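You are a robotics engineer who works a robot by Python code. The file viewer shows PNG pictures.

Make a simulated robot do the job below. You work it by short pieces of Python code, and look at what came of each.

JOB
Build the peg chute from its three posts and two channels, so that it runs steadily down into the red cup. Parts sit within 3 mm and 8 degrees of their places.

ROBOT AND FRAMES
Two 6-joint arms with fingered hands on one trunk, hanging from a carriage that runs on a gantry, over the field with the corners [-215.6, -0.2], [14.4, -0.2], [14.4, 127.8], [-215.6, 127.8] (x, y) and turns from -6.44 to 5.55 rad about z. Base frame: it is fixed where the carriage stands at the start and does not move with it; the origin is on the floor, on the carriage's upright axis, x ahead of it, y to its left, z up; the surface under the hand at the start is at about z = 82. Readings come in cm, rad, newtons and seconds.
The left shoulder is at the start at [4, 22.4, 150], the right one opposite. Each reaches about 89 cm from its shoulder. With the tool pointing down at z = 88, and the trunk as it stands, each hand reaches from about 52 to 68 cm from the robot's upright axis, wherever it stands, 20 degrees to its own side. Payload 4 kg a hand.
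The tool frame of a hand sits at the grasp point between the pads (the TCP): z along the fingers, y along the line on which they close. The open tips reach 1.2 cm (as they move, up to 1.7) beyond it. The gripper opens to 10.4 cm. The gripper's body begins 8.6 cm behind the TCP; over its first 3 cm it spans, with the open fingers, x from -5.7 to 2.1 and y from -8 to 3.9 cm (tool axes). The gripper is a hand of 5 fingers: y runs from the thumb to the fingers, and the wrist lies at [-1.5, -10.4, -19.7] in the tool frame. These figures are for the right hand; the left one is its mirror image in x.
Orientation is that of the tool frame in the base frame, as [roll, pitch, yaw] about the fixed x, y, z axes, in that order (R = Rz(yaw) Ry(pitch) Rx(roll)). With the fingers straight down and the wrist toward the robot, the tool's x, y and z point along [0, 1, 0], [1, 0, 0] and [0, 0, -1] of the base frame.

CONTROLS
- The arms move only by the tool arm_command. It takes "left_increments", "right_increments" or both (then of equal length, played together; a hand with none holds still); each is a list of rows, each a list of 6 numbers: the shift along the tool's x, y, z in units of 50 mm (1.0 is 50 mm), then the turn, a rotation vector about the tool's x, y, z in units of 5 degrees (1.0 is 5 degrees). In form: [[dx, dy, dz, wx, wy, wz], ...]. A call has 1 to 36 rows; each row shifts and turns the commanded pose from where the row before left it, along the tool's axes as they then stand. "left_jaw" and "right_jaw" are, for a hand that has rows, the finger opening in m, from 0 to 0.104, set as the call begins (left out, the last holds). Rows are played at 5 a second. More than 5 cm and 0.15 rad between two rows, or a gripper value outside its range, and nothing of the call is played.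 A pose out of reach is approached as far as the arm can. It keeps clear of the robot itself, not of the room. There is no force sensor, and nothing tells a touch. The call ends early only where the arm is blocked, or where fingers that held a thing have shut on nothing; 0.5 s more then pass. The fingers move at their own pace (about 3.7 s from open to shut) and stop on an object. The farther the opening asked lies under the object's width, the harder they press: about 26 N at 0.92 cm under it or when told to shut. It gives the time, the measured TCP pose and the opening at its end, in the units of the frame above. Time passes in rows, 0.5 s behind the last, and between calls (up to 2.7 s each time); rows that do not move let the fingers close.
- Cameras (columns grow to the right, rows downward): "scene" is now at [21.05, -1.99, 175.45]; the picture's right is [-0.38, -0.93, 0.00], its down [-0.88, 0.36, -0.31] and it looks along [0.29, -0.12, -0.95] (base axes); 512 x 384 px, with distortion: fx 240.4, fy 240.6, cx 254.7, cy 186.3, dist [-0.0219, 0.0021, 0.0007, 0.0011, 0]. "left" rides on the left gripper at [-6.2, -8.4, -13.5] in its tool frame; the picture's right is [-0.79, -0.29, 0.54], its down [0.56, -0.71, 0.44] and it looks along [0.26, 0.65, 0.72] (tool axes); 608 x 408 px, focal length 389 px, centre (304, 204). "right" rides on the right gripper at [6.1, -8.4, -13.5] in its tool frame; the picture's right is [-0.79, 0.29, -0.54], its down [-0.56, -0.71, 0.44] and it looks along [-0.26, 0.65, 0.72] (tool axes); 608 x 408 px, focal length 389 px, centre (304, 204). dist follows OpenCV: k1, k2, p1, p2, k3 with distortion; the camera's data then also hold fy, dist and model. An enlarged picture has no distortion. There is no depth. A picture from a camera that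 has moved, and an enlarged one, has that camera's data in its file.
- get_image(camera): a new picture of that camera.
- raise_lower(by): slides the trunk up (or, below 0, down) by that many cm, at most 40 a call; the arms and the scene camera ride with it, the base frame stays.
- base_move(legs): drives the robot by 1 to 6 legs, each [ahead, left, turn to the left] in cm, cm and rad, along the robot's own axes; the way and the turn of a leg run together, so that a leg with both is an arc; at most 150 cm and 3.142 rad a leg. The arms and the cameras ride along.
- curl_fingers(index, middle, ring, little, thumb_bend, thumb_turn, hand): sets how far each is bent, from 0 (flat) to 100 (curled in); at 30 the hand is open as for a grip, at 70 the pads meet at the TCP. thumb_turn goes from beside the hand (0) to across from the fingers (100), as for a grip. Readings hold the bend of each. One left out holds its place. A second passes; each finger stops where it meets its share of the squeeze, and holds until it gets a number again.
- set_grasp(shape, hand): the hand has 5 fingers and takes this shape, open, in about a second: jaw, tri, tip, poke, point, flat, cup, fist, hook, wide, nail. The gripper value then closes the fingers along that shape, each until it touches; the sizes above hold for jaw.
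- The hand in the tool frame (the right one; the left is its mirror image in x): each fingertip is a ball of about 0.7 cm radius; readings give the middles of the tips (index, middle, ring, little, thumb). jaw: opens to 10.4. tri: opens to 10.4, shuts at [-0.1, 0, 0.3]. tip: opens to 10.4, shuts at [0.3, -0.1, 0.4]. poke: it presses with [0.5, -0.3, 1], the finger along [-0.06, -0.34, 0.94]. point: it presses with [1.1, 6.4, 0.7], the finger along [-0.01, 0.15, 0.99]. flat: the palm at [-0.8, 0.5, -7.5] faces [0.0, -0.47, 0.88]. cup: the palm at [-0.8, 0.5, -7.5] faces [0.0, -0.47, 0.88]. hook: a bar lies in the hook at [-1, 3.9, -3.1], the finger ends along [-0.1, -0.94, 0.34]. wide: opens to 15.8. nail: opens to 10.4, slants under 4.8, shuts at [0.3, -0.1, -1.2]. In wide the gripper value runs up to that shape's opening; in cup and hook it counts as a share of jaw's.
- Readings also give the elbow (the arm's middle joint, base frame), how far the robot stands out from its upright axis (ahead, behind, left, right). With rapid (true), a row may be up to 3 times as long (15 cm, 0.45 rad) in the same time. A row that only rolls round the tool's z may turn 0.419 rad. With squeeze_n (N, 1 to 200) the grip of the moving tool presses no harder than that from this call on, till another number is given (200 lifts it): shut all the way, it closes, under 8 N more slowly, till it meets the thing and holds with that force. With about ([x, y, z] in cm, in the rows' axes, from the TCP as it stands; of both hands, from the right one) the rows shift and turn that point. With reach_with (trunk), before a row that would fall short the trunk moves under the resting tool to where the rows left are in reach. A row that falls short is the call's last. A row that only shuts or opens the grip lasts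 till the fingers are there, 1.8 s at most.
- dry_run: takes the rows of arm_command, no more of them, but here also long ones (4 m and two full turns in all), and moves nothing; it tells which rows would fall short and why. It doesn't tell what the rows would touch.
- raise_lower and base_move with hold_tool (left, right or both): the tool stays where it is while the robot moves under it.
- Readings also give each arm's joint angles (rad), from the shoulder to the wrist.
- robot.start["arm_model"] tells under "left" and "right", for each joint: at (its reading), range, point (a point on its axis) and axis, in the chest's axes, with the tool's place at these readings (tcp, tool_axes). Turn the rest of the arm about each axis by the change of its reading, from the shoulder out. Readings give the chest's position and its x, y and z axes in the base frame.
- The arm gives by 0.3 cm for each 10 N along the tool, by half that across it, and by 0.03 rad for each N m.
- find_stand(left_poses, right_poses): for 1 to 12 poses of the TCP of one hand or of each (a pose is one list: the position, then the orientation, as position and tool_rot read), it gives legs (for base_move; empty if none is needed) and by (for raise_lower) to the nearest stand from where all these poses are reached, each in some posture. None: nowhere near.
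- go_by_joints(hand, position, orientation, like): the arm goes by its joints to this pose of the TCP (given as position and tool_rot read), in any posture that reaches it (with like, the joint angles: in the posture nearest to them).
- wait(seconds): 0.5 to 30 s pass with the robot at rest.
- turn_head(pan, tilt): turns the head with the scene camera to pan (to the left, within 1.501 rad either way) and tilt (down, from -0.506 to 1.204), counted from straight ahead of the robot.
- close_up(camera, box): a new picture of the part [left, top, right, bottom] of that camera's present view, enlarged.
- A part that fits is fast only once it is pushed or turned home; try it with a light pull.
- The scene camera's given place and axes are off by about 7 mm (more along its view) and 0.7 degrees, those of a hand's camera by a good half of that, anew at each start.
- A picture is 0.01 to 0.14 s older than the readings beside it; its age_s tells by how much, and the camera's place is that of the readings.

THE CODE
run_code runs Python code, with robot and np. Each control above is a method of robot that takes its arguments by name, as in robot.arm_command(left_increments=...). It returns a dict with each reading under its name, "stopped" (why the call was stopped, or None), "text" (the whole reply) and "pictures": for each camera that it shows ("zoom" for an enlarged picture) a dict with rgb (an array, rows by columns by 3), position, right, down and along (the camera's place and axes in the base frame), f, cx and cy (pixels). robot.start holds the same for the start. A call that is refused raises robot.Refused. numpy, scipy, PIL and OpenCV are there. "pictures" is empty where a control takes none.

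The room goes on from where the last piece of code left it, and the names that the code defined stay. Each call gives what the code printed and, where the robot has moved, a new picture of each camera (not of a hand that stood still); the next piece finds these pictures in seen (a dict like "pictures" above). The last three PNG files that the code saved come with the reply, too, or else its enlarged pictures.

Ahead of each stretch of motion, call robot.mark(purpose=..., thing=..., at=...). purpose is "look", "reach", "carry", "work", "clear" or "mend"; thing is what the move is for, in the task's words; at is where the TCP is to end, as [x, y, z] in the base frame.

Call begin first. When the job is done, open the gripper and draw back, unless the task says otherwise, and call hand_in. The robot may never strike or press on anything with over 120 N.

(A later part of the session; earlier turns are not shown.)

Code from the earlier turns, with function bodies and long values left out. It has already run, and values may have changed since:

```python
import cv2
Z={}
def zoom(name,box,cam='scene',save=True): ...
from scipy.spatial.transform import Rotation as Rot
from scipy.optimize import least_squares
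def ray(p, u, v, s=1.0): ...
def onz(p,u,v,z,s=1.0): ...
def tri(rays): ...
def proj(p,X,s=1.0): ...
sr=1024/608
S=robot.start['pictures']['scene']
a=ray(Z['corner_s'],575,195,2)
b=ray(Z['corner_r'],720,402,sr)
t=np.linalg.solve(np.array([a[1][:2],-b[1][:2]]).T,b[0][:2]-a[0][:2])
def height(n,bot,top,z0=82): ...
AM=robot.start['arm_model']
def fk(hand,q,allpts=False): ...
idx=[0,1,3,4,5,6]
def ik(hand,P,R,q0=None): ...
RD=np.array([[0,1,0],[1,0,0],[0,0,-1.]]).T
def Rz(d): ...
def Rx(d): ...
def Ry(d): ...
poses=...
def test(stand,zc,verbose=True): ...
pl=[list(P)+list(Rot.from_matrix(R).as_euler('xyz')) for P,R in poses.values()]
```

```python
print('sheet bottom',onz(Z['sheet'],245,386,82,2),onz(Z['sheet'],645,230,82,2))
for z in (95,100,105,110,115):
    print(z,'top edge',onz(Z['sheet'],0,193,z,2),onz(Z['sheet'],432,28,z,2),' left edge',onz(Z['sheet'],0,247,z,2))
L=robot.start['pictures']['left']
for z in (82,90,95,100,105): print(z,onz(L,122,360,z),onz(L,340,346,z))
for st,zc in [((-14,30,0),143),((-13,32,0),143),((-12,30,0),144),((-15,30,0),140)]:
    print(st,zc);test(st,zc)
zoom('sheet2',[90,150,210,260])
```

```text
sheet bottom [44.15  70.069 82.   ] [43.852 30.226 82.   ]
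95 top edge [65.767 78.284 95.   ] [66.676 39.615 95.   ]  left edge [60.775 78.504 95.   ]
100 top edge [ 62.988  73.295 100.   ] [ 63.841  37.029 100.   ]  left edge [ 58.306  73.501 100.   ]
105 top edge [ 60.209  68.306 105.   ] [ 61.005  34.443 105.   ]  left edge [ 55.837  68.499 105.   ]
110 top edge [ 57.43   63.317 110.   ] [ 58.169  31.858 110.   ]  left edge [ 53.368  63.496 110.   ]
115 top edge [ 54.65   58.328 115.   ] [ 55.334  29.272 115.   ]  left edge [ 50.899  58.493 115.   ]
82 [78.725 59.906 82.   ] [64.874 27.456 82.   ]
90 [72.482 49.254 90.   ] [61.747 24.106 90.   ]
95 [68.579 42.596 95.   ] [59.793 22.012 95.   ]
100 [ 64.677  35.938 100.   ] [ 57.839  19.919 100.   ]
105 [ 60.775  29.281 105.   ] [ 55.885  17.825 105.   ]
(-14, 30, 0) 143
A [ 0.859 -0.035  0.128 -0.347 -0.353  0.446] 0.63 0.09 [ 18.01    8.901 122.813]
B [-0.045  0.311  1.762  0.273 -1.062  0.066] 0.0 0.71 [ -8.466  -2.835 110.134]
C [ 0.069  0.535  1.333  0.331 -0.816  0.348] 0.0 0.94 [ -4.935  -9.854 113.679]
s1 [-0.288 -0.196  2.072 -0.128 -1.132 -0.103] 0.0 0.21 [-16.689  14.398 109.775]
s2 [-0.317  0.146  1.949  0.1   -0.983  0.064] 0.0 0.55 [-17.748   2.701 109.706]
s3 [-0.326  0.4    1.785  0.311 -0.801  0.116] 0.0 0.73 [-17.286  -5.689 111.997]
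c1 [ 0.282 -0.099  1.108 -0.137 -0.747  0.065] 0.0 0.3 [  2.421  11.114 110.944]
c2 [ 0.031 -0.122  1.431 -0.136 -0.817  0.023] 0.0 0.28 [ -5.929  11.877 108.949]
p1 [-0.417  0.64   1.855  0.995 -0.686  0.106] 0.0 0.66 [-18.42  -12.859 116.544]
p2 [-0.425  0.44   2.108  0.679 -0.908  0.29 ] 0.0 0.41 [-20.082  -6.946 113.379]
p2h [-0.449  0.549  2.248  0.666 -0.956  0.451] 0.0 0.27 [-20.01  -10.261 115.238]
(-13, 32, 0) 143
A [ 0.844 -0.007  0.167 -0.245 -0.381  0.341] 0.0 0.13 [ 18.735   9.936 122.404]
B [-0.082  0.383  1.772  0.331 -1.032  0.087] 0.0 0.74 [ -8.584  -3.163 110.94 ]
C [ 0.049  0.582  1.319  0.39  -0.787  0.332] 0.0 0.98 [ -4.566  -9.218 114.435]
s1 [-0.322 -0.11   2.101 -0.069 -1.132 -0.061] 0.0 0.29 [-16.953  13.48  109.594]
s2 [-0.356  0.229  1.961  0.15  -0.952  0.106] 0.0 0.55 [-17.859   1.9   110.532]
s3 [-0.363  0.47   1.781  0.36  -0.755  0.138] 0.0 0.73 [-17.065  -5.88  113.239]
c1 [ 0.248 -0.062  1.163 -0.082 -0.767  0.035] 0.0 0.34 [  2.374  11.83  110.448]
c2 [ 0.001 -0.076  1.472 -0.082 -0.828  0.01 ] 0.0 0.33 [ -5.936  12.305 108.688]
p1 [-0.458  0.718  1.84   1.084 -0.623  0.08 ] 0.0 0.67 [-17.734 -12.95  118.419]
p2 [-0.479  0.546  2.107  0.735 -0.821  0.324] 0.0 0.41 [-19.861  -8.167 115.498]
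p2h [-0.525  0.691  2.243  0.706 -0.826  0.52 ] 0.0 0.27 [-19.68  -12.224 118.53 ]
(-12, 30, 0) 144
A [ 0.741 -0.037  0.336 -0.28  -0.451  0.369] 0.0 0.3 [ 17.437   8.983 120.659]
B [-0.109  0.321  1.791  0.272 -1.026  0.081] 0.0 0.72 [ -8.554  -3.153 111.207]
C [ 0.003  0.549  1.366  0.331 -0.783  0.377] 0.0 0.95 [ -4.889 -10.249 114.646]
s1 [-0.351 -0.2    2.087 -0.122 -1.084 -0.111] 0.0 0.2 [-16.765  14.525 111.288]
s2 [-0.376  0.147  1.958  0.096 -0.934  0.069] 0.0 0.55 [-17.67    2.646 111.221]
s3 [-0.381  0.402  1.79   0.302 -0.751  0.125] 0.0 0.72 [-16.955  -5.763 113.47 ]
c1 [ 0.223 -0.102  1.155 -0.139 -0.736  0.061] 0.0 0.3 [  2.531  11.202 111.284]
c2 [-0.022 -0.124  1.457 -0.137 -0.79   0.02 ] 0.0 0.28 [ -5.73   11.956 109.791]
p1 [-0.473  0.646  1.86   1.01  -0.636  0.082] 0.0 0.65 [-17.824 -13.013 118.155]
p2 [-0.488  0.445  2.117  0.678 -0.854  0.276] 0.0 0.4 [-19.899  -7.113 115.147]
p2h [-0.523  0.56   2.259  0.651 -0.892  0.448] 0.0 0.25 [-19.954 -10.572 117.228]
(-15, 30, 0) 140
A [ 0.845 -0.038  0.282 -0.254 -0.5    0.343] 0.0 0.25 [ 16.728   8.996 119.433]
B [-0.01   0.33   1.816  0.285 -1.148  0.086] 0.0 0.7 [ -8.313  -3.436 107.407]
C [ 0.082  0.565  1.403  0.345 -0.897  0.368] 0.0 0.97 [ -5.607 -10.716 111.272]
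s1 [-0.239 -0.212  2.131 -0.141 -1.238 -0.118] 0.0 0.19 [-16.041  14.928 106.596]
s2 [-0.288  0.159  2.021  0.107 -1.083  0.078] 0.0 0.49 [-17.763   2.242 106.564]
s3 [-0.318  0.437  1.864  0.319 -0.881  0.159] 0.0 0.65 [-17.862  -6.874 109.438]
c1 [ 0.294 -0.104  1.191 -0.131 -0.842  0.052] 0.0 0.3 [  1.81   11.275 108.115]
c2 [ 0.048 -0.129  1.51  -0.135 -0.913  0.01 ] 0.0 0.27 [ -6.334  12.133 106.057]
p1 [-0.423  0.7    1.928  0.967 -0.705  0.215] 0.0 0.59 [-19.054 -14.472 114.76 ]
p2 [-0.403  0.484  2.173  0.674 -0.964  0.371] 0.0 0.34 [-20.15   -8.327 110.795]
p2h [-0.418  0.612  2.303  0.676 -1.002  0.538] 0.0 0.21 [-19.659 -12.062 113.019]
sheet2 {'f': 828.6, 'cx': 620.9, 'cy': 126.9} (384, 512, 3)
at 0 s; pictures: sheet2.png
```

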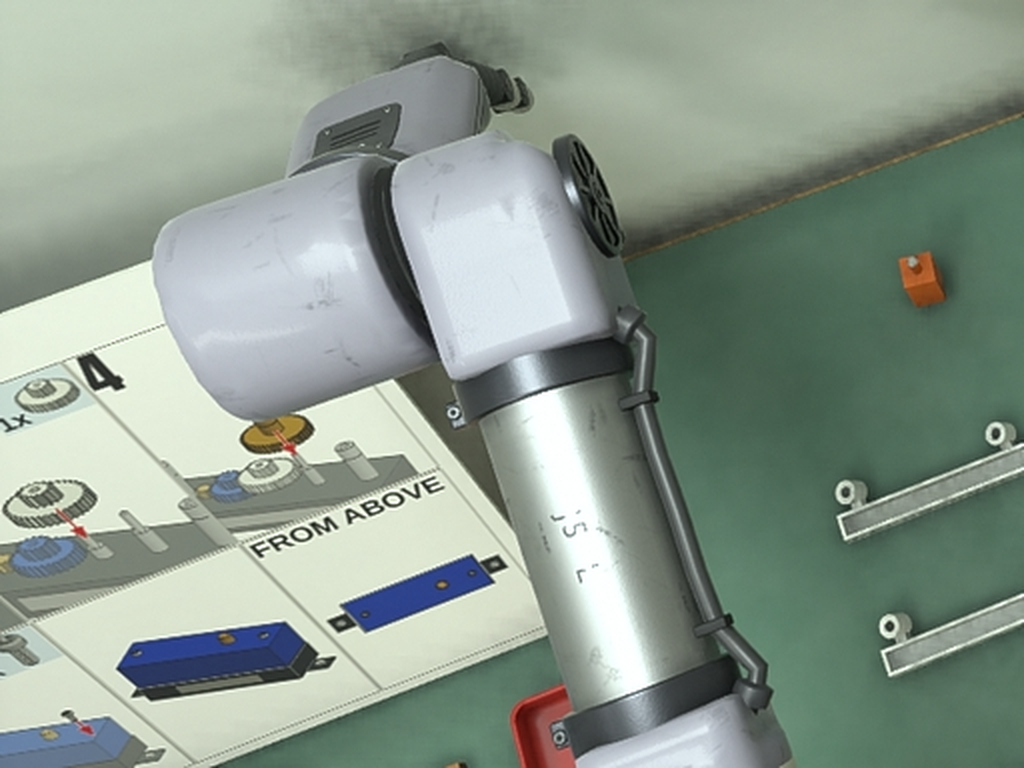

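```python
for st,zc in [((-5,30,0),150),((-4,29,0),150)]:
    print(st,zc);test(st,zc)
def toolR(r,hand): return Rot.from_euler('xyz',r[hand+'_tool_rot']).as_matrix()
CAM={}
for h in ('left','right'):
    p=robot.start['pictures'][h];R=toolR(robot.start,h);P=np.array(robot.start[h+'_position'])
    CAM[h]=(R.T@(p['position']-P),R.T@np.array([p['right'],p['down'],p['along']]).T)
    print(h,CAM[h],{k:v for k,v in p.items() if k in('f','cx','cy','dist')})
def vcam(h,P,R):
    c=np.array(P)+R@CAM[h][0];M=R@CAM[h][1]
    return dict(position=c,right=M[:,0],down=M[:,1],along=M[:,2],f=389,cx=304,cy=204)
tg=np.array([[24,7.3,83],[24,7.3,100],[24,-9,83],[24,-9,92],[33,-6.7,90],[35,7,82],[43,7,82]])
c=np.array([-4.5,30,150])
for yaw in (-70,-85,-100):
  for pit in (10,25,40):
    for P in ([38,32,103],):
        R=Rz(yaw)@Ry(-pit)@RD
        q,e,mg=ik('left',np.array(P)-c,R)
        v=vcam('left',P,R)
        print(yaw,pit,q[idx],round(e,2),round(mg,2),v['position'],proj(v,tg).round().astype(int).tolist())
```

```text
(-5, 30, 0) 150
A [ 0.482 -0.039  0.584 -0.29  -0.44   0.369] 0.0 0.36 [ 17.618   9.039 120.929]
B [-0.304  0.313  1.768  0.25  -0.811  0.083] 0.0 0.71 [ -7.9    -2.906 117.853]
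C [-0.164  0.534  1.328  0.303 -0.584  0.419] 0.0 0.94 [ -2.855  -9.817 120.281]
s1 [-0.553 -0.182  2.016 -0.091 -0.814 -0.108] 0.0 0.22 [-16.194  13.942 119.608]
s2 [-0.538  0.132  1.857  0.08  -0.672  0.06 ] 0.0 0.53 [-15.878   3.187 119.149]
s3 [-0.508  0.357  1.675  0.291 -0.517  0.074] 0.0 0.64 [-14.029  -4.331 120.352]
c1 [ 0.067 -0.101  1.144 -0.158 -0.569  0.078] 0.0 0.3 [  4.327  11.176 116.043]
c2 [-0.167 -0.118  1.393 -0.148 -0.582  0.038] 0.0 0.28 [ -3.691  11.763 115.798]
p1 [-0.584  0.593  1.757  1.178 -0.501 -0.195] 0.0 0.57 [-14.21  -11.534 124.523]
p2 [-0.652  0.401  2.031  0.74  -0.65   0.095] 0.0 0.48 [-17.827  -5.743 122.988]
p2h [-0.722  0.496  2.19   0.654 -0.675  0.288] 0.0 0.32 [-18.737  -8.681 125.29 ]
(-4, 29, 0) 150
A [ 0.428 -0.056  0.673 -0.306 -0.478  0.373] 0.0 0.35 [ 17.006   8.636 119.991]
B [-0.333  0.289  1.797  0.221 -0.812  0.088] 0.0 0.69 [ -7.919  -3.098 117.832]
C [-0.207  0.527  1.374  0.264 -0.587  0.463] 0.0 0.93 [ -3.151 -10.604 120.265]
s1 [-0.581 -0.227  2.027 -0.107 -0.796 -0.14 ] 0.0 0.17 [-15.865  14.459 120.308]
s2 [-0.563  0.098  1.874  0.056 -0.664  0.047] 0.0 0.5 [-15.734   3.335 119.428]
s3 [-0.535  0.333  1.698  0.257 -0.511  0.085] 0.0 0.62 [-13.986  -4.559 120.485]
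c1 [ 0.037 -0.123  1.174 -0.188 -0.57   0.088] 0.0 0.28 [  4.278  10.931 115.981]
c2 [-0.194 -0.144  1.412 -0.177 -0.574  0.042] 0.0 0.26 [ -3.603  11.631 115.997]
p1 [-0.614  0.572  1.785  1.139 -0.492 -0.179] 0.0 0.54 [-14.198 -11.913 124.594]
p2 [-0.677  0.366  2.052  0.714 -0.653  0.083] 0.0 0.46 [-17.779  -5.608 123.057]
p2h [-0.745  0.452  2.212  0.628 -0.687  0.267] 0.0 0.3 [-18.768  -8.331 125.194]
left (array([ -6.213,  -8.383, -13.6  ]), array([[-0.79 ,  0.557,  0.257],
       [-0.288, -0.707,  0.645],
       [ 0.542,  0.435,  0.719]])) {'f': 389.0, 'cx': 304.0, 'cy': 204.0}
right (array([  6.02 ,  -8.377, -13.581]), array([[-0.789, -0.559, -0.255],
       [ 0.29 , -0.705,  0.647],
       [-0.542,  0.437,  0.718]])) {'f': 389.0, 'cx': 304.0, 'cy': 204.0}
-70 10 [ 0.037 -0.401  1.852  0.376 -1.608 -1.196] 0.14 0.0 [ 28.53   39.852 114.937] [[569, 110], [525, -60], [524, 27], [503, -42], [432, 28], [456, 157], [390, 181]]
-70 25 [-0.028 -0.229  1.87   0.786 -1.458 -1.205] 0.0 0.17 [ 27.597  42.416 111.782] [[622, 169], [552, 2], [572, 95], [544, 32], [475, 96], [501, 217], [432, 241]]
-70 40 [-0.06  -0.07   1.786  1.214 -1.286 -1.336] 0.0 0.33 [ 26.975  44.124 108.029] [[691, 233], [586, 57], [632, 163], [593, 98], [522, 160], [553, 283], [476, 306]]
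-85 10 [ 0.136 -0.347  1.756  0.479 -1.765 -1.327] 0.0 0.05 [ 30.885  42.036 114.937] [[487, 121], [425, -18], [433, 62], [405, 7], [357, 70], [401, 178], [346, 211]]
-85 25 [ 0.103 -0.168  1.736  0.911 -1.644 -1.309] 0.0 0.23 [ 30.647  44.753 111.782] [[534, 182], [460, 45], [479, 130], [450, 78], [401, 134], [443, 237], [384, 269]]
-85 40 [ 0.097 -0.029  1.616  1.305 -1.52  -1.413] 0.0 0.37 [ 30.489  46.564 108.029] [[590, 247], [496, 102], [531, 197], [496, 144], [446, 197], [488, 303], [423, 334]]
-100 10 [ 0.238 -0.318  1.63   0.541 -1.91  -1.479] 0.0 0.08 [ 33.725  43.535 114.937] [[422, 142], [349, 25], [362, 101], [330, 55], [295, 114], [355, 206], [308, 247]]
-100 25 [ 0.24  -0.154  1.565  0.966 -1.831 -1.44 ] 0.0 0.18 [ 34.199  46.222 111.782] [[465, 202], [388, 85], [408, 166], [376, 121], [340, 174], [394, 264], [343, 303]]
-100 40 [ 0.266 -0.036  1.399  1.322 -1.756 -1.516] 0.0 0.25 [ 34.514  48.012 108.029] [[513, 267], [427, 142], [455, 232], [421, 185], [383, 235], [434, 329], [377, 369]]
at 0 s; pictures: none, as the robot has not moved
```

```python
from scipy.spatial.transform import Slerp
from scipy.ndimage import gaussian_filter1d
ST={'r':robot.start}
LOG=[]
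def pose(hand='right'):
    r=ST['r'];return np.array(r[hand+'_position'],float),toolR(r,hand)
def plan(hand,wps,v=3.5,w=7.0,blend=1.5,start=None,nmin=2):
    P0,R0=start if start is not None else pose(hand)
    Ps=[P0]+[np.array(a,float) for a,b in wps];Rs=[R0]
    for a,b in wps: Rs.append(Rs[-1] if b is None else b)
    s=[0]
    for i in range(1,len(Ps)):
        d=np.linalg.norm(Ps[i]-Ps[i-1])/v;a=np.degrees(Rot.from_matrix(Rs[i]@Rs[i-1].T).magnitude())/w
        s.append(s[-1]+max(d,a,1e-3))
    s=np.array(s);N=1001;ss=np.linspace(0,s[-1],N)
    X=np.stack([np.interp(ss,s,[p[k] for p in Ps]) for k in range(3)],1)
    rv=(Rot.from_matrix(R0).inv()*Slerp(s,Rot.from_matrix(Rs))(ss)).as_rotvec()
    X=np.c_[X,rv]
    if len(wps)>1 and blend>0:
        sg=blend/v/s[-1]*N
        Xe=np.r_[2*X[0]-X[:0:-1],X,2*X[-1]-X[-2::-1]]
        X=gaussian_filter1d(Xe,sg,axis=0)[N-1:2*N-1]
    n=max(nmin,int(np.ceil(s[-1]+2)))
    wt=np.minimum(1,np.minimum(np.arange(n)+1,n-np.arange(n))/3.0)
    while s[-1]*wt.max()/wt.sum()>1.0:
        n+=1;wt=np.minimum(1,np.minimum(np.arange(n)+1,n-np.arange(n))/3.0)
    u=np.cumsum(wt)/wt.sum()*s[-1]
    Y=np.stack([np.interp(u,ss,X[:,k]) for k in range(6)],1)
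    rows=[];P,R=P0,R0;tr=[]
    for y in Y:
        Rn=R0@Rot.from_rotvec(y[3:]).as_matrix()
        rows.append([float(x) for x in np.r_[R.T@(y[:3]-P)/5,np.degrees(Rot.from_matrix(R.T@Rn).as_rotvec())/5]])
        P,R=y[:3],Rn;tr.append(P)
    return rows,np.array(tr)
def rep(r,hand='right'):
    ST['r']=r;LOG.append(r)
    print('t',r['clock'],'stopped',r['stopped'],hand,r[hand+'_position'],r[hand+'_tool_rot'],'w',r[hand+'_gripper_width'],'chest',r.get('chest position'))
    return r
def go(wps,hand='right',jaw=None,v=3.5,w=7.0,blend=1.5,start=None,**kw):
    rows,tr=plan(hand,wps,v,w,blend,start)
    a={hand+'_increments':rows}
    if jaw is not None:a[hand+'_jaw']=jaw/100
    return rep(robot.arm_command(**a,**kw),hand)
RL=Rz(-80)@Ry(-28)@RD
rows,tr=plan('left',[([46,2,103],RL)],w=8)
print(len(rows));print(robot.dry_run(left_increments=rows)['text'])
```

```text
13
left hand would fall short: row 2, 3, 4, 5, 6, 7, 8, 9 (row 2: the arm would meet the robot's body; short by 0.5 cm and 0.035 rad; another posture of the arm reaches the last pose; with reach_with the robot looks for a place from which the rows are in reach)
left fingertips at the last pose, as now bent (base frame): [[45.8, -3.4, 105.5], [47.9, -3.2, 105.4], [50.0, -2.6, 105.8], [52.1, -1.0, 107.2], [45.1, 7.0, 100.1]]
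at 0 s; pictures: scene
```

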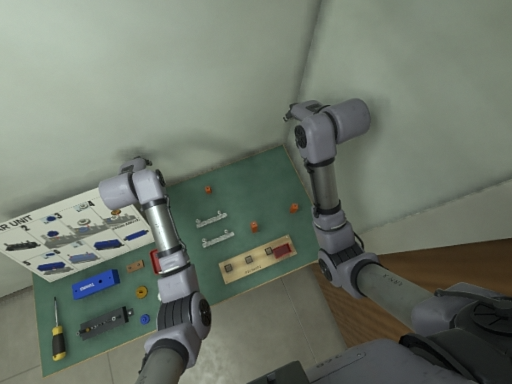

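```python
c0=np.array([0,0,150.])
q0=np.array(robot.start['left_joint angles']);q1,e,mg=ik('left',np.array([45,2.5,103])-c0,RL);print(q1,e,mg)
wpsL=[]
for t in np.linspace(0,1,9)[1:]:
    P,R=fk('left',q0+(q1-q0)*t);wpsL.append((P+c0,Rot.from_matrix(R).as_matrix()))
rowsL,tr=plan('left',wpsL,w=8);print(tr)
print(robot.dry_run(left_increments=rowsL)['text'])
stand=np.array([-4.5,32.5,0])
test((-4.5,32.5,0),150)
P,R=pose('right');rows=[]
for n in ['B','s1','s1h','C','s2','A','s3','c2','p1','c1','p2h','p2']:
    Pn,Rn=poses[n] if n!='s1h' else ([24,8.5,99],RD)
    Pn=np.array(Pn)-stand
    rows.append([float(x) for x in np.r_[R.T@(Pn-P)/5,np.degrees(Rot.from_matrix(R.T@Rn).as_rotvec())/5]]);P,R=Pn,Rn
print(robot.dry_run(right_increments=rows)['text'])
```

```text
[ 0.125 -0.123  0.     1.688  0.984 -1.532 -1.285] 1.0540945170884926e-13 0.27844098229642444
[[ 58.876  18.241 103.534]
 [ 57.856  17.149 102.693]
 [ 56.386  15.553 101.682]
 [ 54.973  13.974 100.961]
 [ 53.605  12.396 100.495]
 [ 52.281  10.836 100.271]
 [ 50.998   9.31  100.271]
 [ 49.75    7.828 100.469]
 [ 48.531   6.397 100.853]
 [ 47.339   5.033 101.424]
 [ 46.164   3.74  102.156]
 [ 45.388   2.913 102.717]
 [ 45.      2.5   103.   ]]
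every row is in reach
left fingertips at the last pose, as now bent (base frame): [[44.8, -2.9, 105.5], [46.9, -2.7, 105.4], [49.0, -2.2, 105.8], [51.1, -0.6, 107.2], [44.1, 7.5, 100.1]]
A [ 0.463 -0.     0.631 -0.191 -0.459  0.283] 0.0 0.4 [ 17.568  10.211 120.554]
B [-0.323  0.393  1.752  0.316 -0.772  0.099] 0.0 0.76 [ -7.724  -2.964 118.887]
C [-0.157  0.579  1.28   0.391 -0.55   0.366] 0.0 0.98 [ -2.015  -8.638 121.081]
s1 [-0.572 -0.079  2.026 -0.038 -0.808 -0.048] 0.0 0.32 [-16.513  12.912 119.508]
s2 [-0.558  0.219  1.849  0.131 -0.641  0.1  ] 0.0 0.59 [-15.717   2.721 119.9  ]
s3 [-0.521  0.426  1.651  0.361 -0.478  0.072] 0.0 0.63 [-13.471  -4.033 121.318]
c1 [ 0.052 -0.052  1.174 -0.079 -0.581  0.037] 0.0 0.35 [  4.325  11.993 115.838]
c2 [-0.181 -0.061  1.416 -0.074 -0.59   0.017] 0.0 0.34 [ -3.698  12.292 115.665]
p1 [-0.595  0.671  1.717  1.329 -0.468 -0.28 ] 0.0 0.56 [-13.094 -11.198 125.979]
p2 [-0.682  0.506  2.011  0.818 -0.576  0.109] 0.0 0.47 [-17.125  -6.481 124.725]
p2h [-0.771  0.627  2.164  0.7   -0.563  0.345] 0.0 0.35 [-17.74  -10.001 127.904]
every row is in reach
right fingertips at the last pose, as now bent (base frame): [[32.6, -28.4, 94.2], [32.7, -30.2, 93.2], [32.7, -32.3, 92.6], [32.3, -35.3, 93.1], [20.9, -29.5, 93.8]]
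at 0 s; pictures: scene
```

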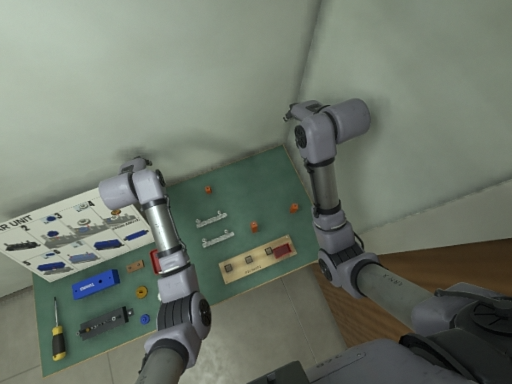

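```python
robot.mark(purpose='clear',thing='left hand away from the instruction sheet before the robot shifts left',at=[45,2.5,103])
r=rep(robot.arm_command(left_increments=rowsL),'left')
print(r['text'])
```

```text
t 3.1 stopped None left [45.06, 2.4, 103.08] [2.646, 0.004, 0.173] w 10.35 chest [-0.02, 0.06, 149.97]
clock: 3.1
left_position: [45.06, 2.4, 103.08]
left_tool_rot: [2.646, 0.004, 0.173]
left_gripper_width: 10.35
left_shape: jaw
left_bend: [30.0, 30.0, 30.0, 30.0, 30.0, 98.0]
left_fingertips: [[-1.13, 5.76, 0.31], [1.02, 5.92, 0.33], [3.08, 5.92, 0.02], [5.52, 5.49, -1.82], [0.03, -5.89, 0.26]]
left_joint angles: [0.127, -0.127, 0.0, 1.684, 0.983, -1.532, -1.285]
left_elbow: [11.33, 18.02, 116.57]
right_position: [50.49, -26.53, 116.92]
right_tool_rot: [3.141, 0.001, 1.57]
right_gripper_width: 10.37
right_shape: jaw
right_bend: [30.0, 30.0, 30.0, 30.0, 30.0, 98.0]
right_fingertips: [[1.11, 5.79, 0.28], [-1.05, 5.89, 0.43], [-3.12, 5.91, -0.04], [-5.51, 5.52, -1.83], [0.0, -5.99, 0.18]]
right_joint angles: [0.257, -0.019, 0.0, 2.079, -0.017, -1.689, -0.01]
right_elbow: [15.7, -21.47, 117.5]
left joints allow a turn about the tool's z of: [0.873, -0.349]
trunk travel left (down, up): [-67.3, 12.7]
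robot x, y, heading: [0.18, -0.09, -0.0]
stands out: [58.1, 9.4, 28.5, 32.9]
chest position: [-0.02, 0.06, 149.97]
chest axes: [[1.0, 0.0, 0.0001], [0.0, 1.0, 0.0], [-0.0001, 0.0, 1.0]]
head pan, tilt: [-0.389, 1.25]
at 3 s; pictures: scene, left
```

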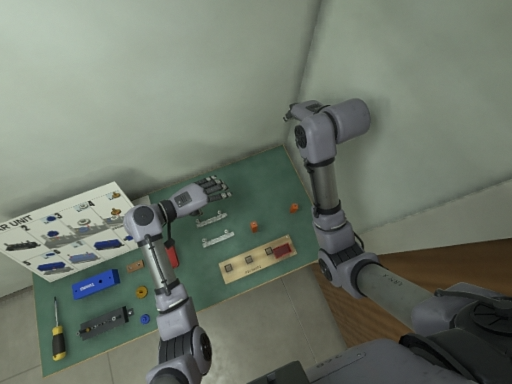

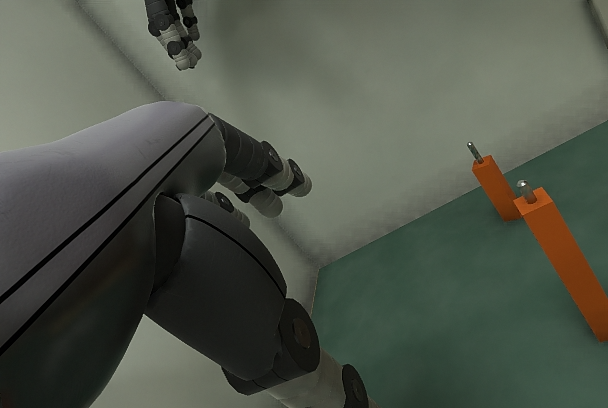

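```python
zoom('L0_top',[440,130,590,230],'left')
zoom('L0_bot',[506,285,608,353],'left')
zoom('L0_corner',[270,232,372,300],'left')
```

```text
L0_top {'f': 1576.8, 'cx': -551.3, 'cy': 301.3} (408, 608, 3)
L0_bot {'f': 2318.8, 'cx': -1204.1, 'cy': -481.5} (408, 608, 3)
L0_corner {'f': 2318.8, 'cx': 202.7, 'cy': -165.6} (408, 608, 3)
at 3 s; pictures: L0_top.png, L0_bot.png, L0_corner.png
```

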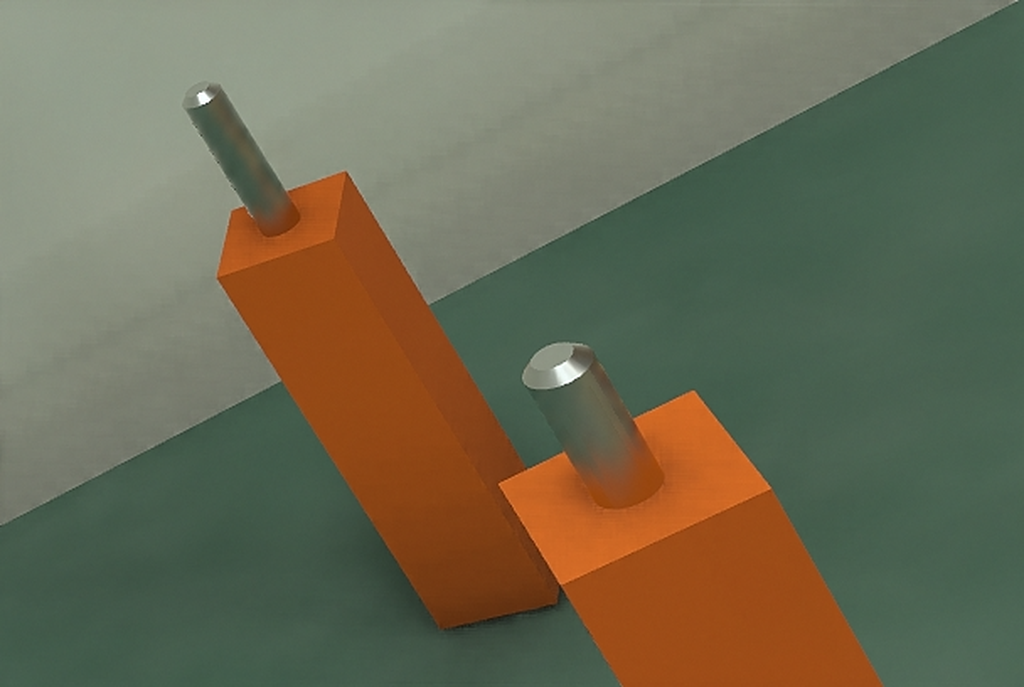

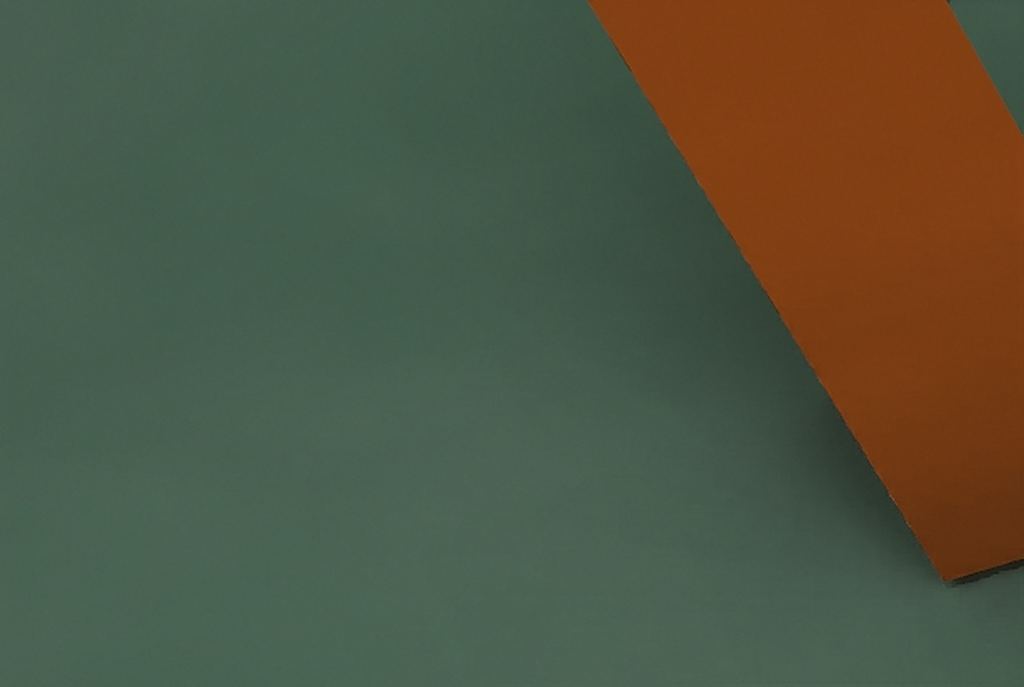

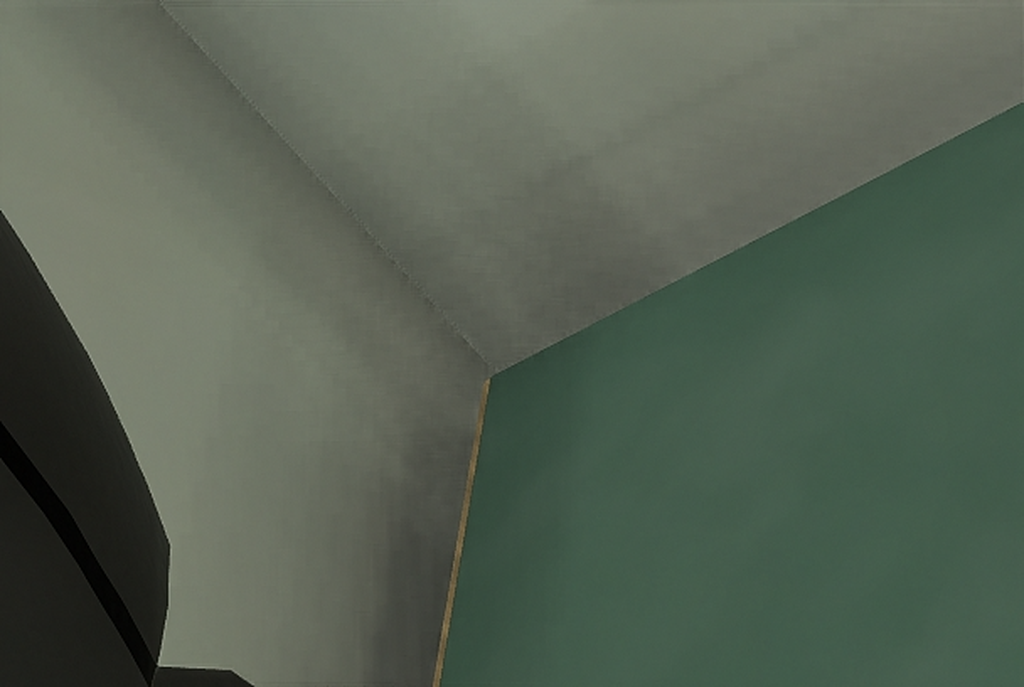

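```python
robot.mark(purpose='reach',thing='tall post',at=[46,6,117])
r=rep(robot.base_move(legs=[[-4.5,32.5,0]]))
print(r['text'])
```

```text
t 5.5 stopped None right [46.07, 6.05, 116.85] [3.141, 0.001, 1.572] w 10.37 chest [-4.41, 32.72, 149.95]
clock: 5.5
left_position: [40.66, 34.94, 103.01]
left_tool_rot: [2.651, 0.005, 0.176]
left_gripper_width: 10.35
left_shape: jaw
left_bend: [30.0, 30.0, 30.0, 30.0, 30.0, 98.0]
left_fingertips: [[-1.13, 5.76, 0.31], [1.02, 5.92, 0.33], [3.08, 5.92, 0.02], [5.52, 5.49, -1.82], [0.03, -5.89, 0.26]]
left_joint angles: [0.127, -0.127, 0.0, 1.682, 0.983, -1.532, -1.283]
left_elbow: [6.78, 50.47, 116.71]
right_position: [46.07, 6.05, 116.85]
right_tool_rot: [3.141, 0.001, 1.572]
right_gripper_width: 10.37
right_shape: jaw
right_bend: [30.0, 30.0, 30.0, 30.0, 30.0, 98.0]
right_fingertips: [[1.11, 5.79, 0.28], [-1.05, 5.89, 0.43], [-3.12, 5.91, -0.04], [-5.51, 5.52, -1.83], [0.0, -5.99, 0.18]]
right_joint angles: [0.257, -0.019, 0.0, 2.079, -0.017, -1.689, -0.01]
right_elbow: [11.19, 11.06, 117.54]
trunk travel left (down, up): [-67.3, 12.7]
robot x, y, heading: [-4.05, 32.91, 0.004]
stands out: [58.1, 9.4, 28.5, 32.9]
chest position: [-4.41, 32.72, 149.95]
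chest axes: [[1.0, 0.0015, -0.0001], [-0.0015, 1.0, 0.0001], [0.0001, -0.0001, 1.0]]
head pan, tilt: [-0.389, 1.25]
at 6 s; pictures: scene, right, left
```

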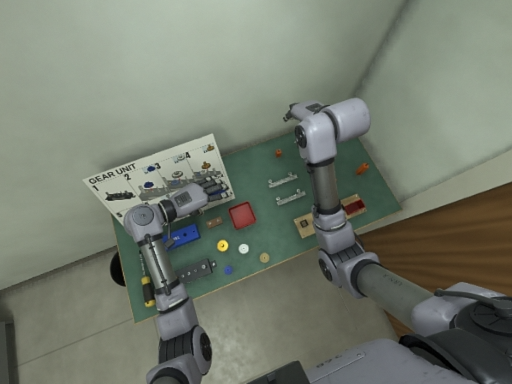

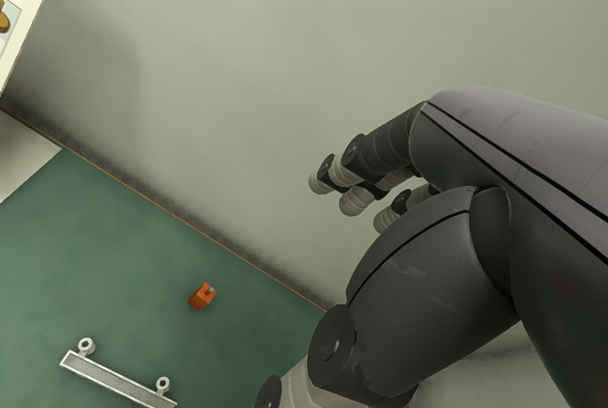

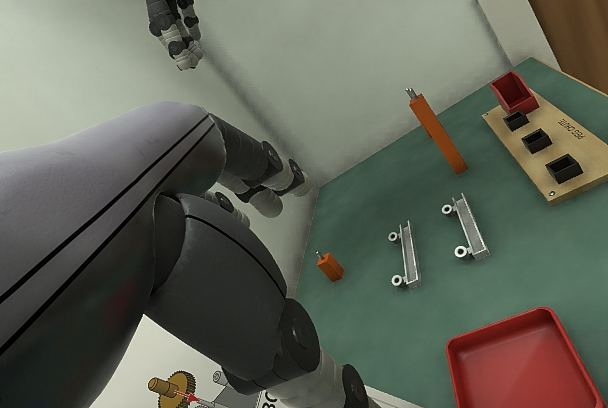

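```python
zoom('L1_base',[470,100,608,205],'left')
zoom('L1_ch',[370,190,520,295],'left')
zoom('L1_post',[370,80,520,180],'left')
```

```text
L1_base {'f': 1511.6, 'cx': -573.3, 'cy': 404.1} (408, 608, 3)
L1_ch {'f': 1511.6, 'cx': -243.9, 'cy': 54.4} (408, 608, 3)
L1_post {'f': 1576.8, 'cx': -267.5, 'cy': 503.9} (408, 608, 3)
at 6 s; pictures: L1_base.png, L1_ch.png, L1_post.png
```

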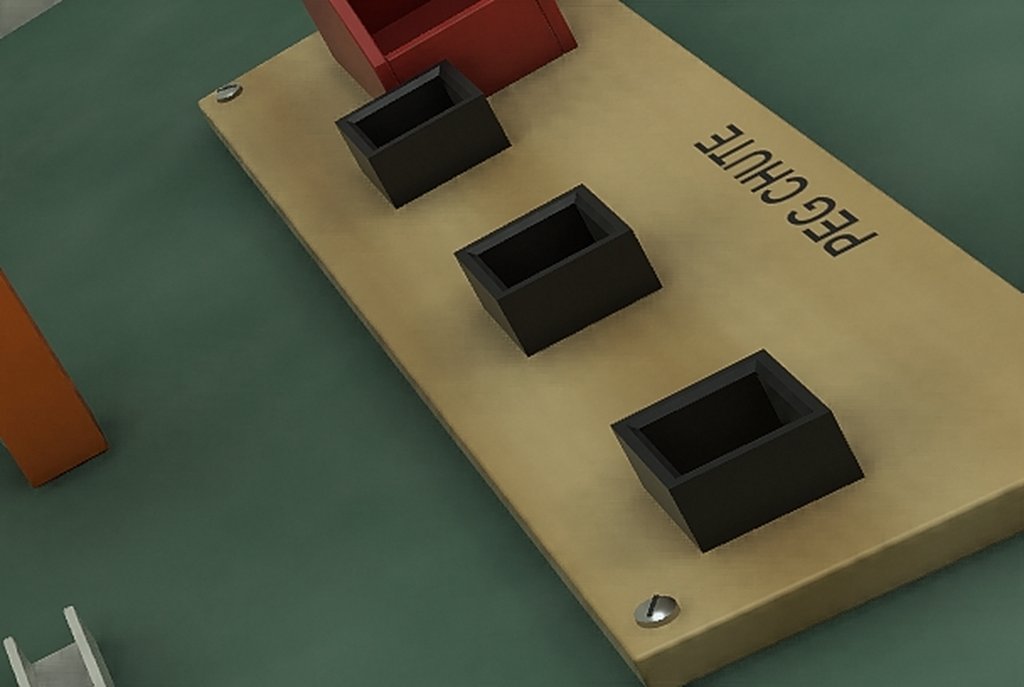

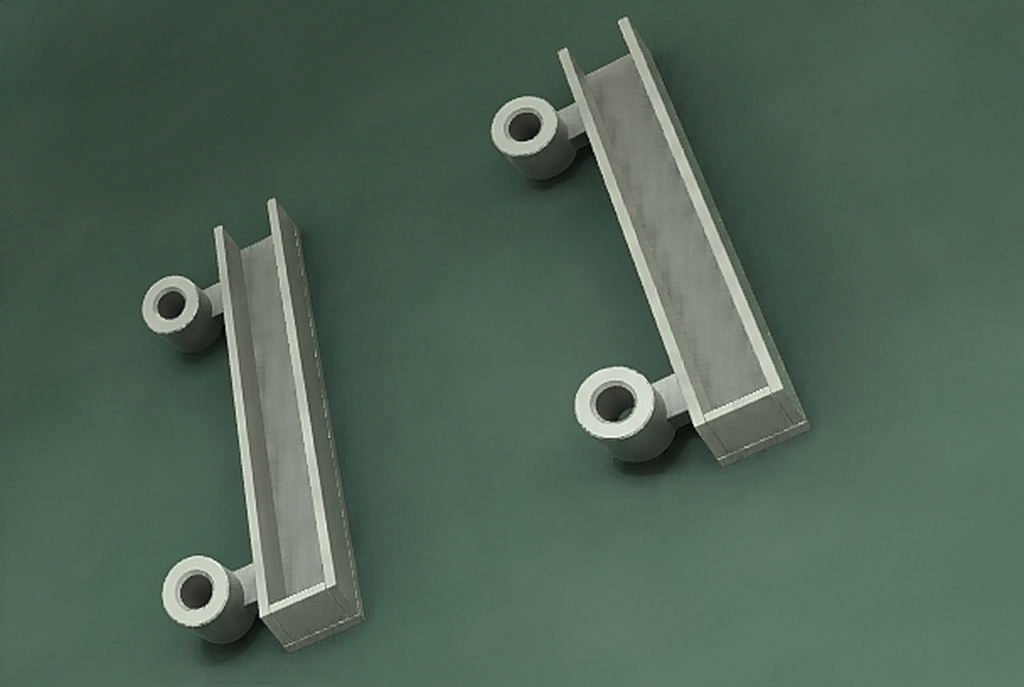

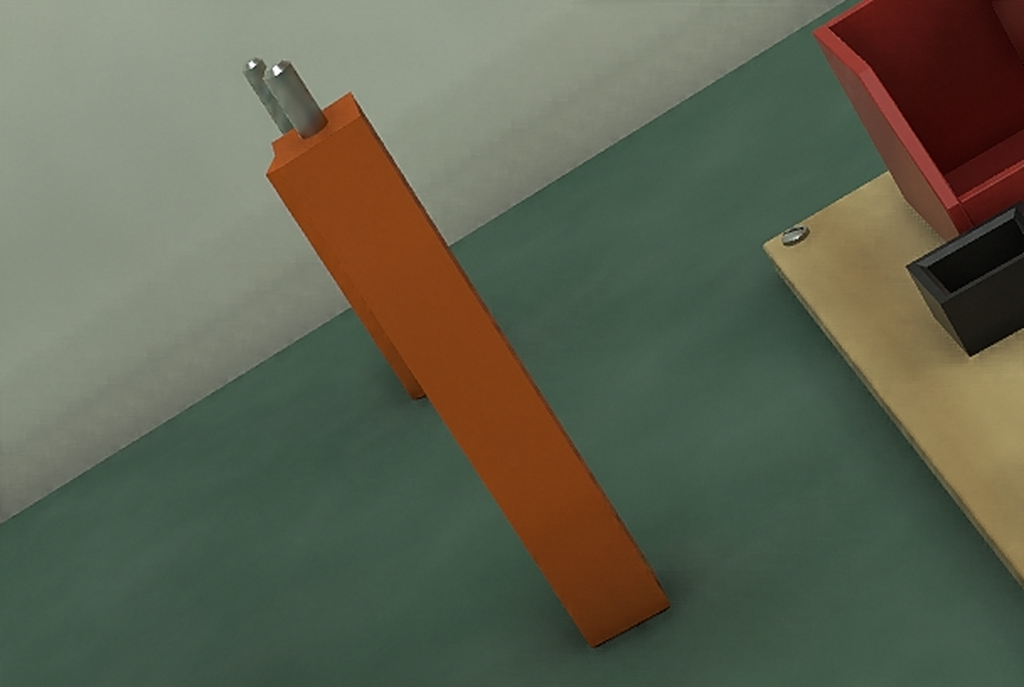

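```python
zoom('L1_A',[280,232,382,300],'left')
zoom('R1_A',[152,262,254,330],'right')
zoom('R1_ch',[52,318,186,408],'right')
```

```text
L1_A {'f': 2318.8, 'cx': 143.1, 'cy': -165.6} (408, 608, 3)
R1_A {'f': 2318.8, 'cx': 906.0, 'cy': -344.4} (408, 608, 3)
R1_ch {'f': 1763.5, 'cx': 1142.7, 'cy': -516.8} (408, 608, 3)
at 6 s; pictures: L1_A.png, R1_A.png, R1_ch.png
```

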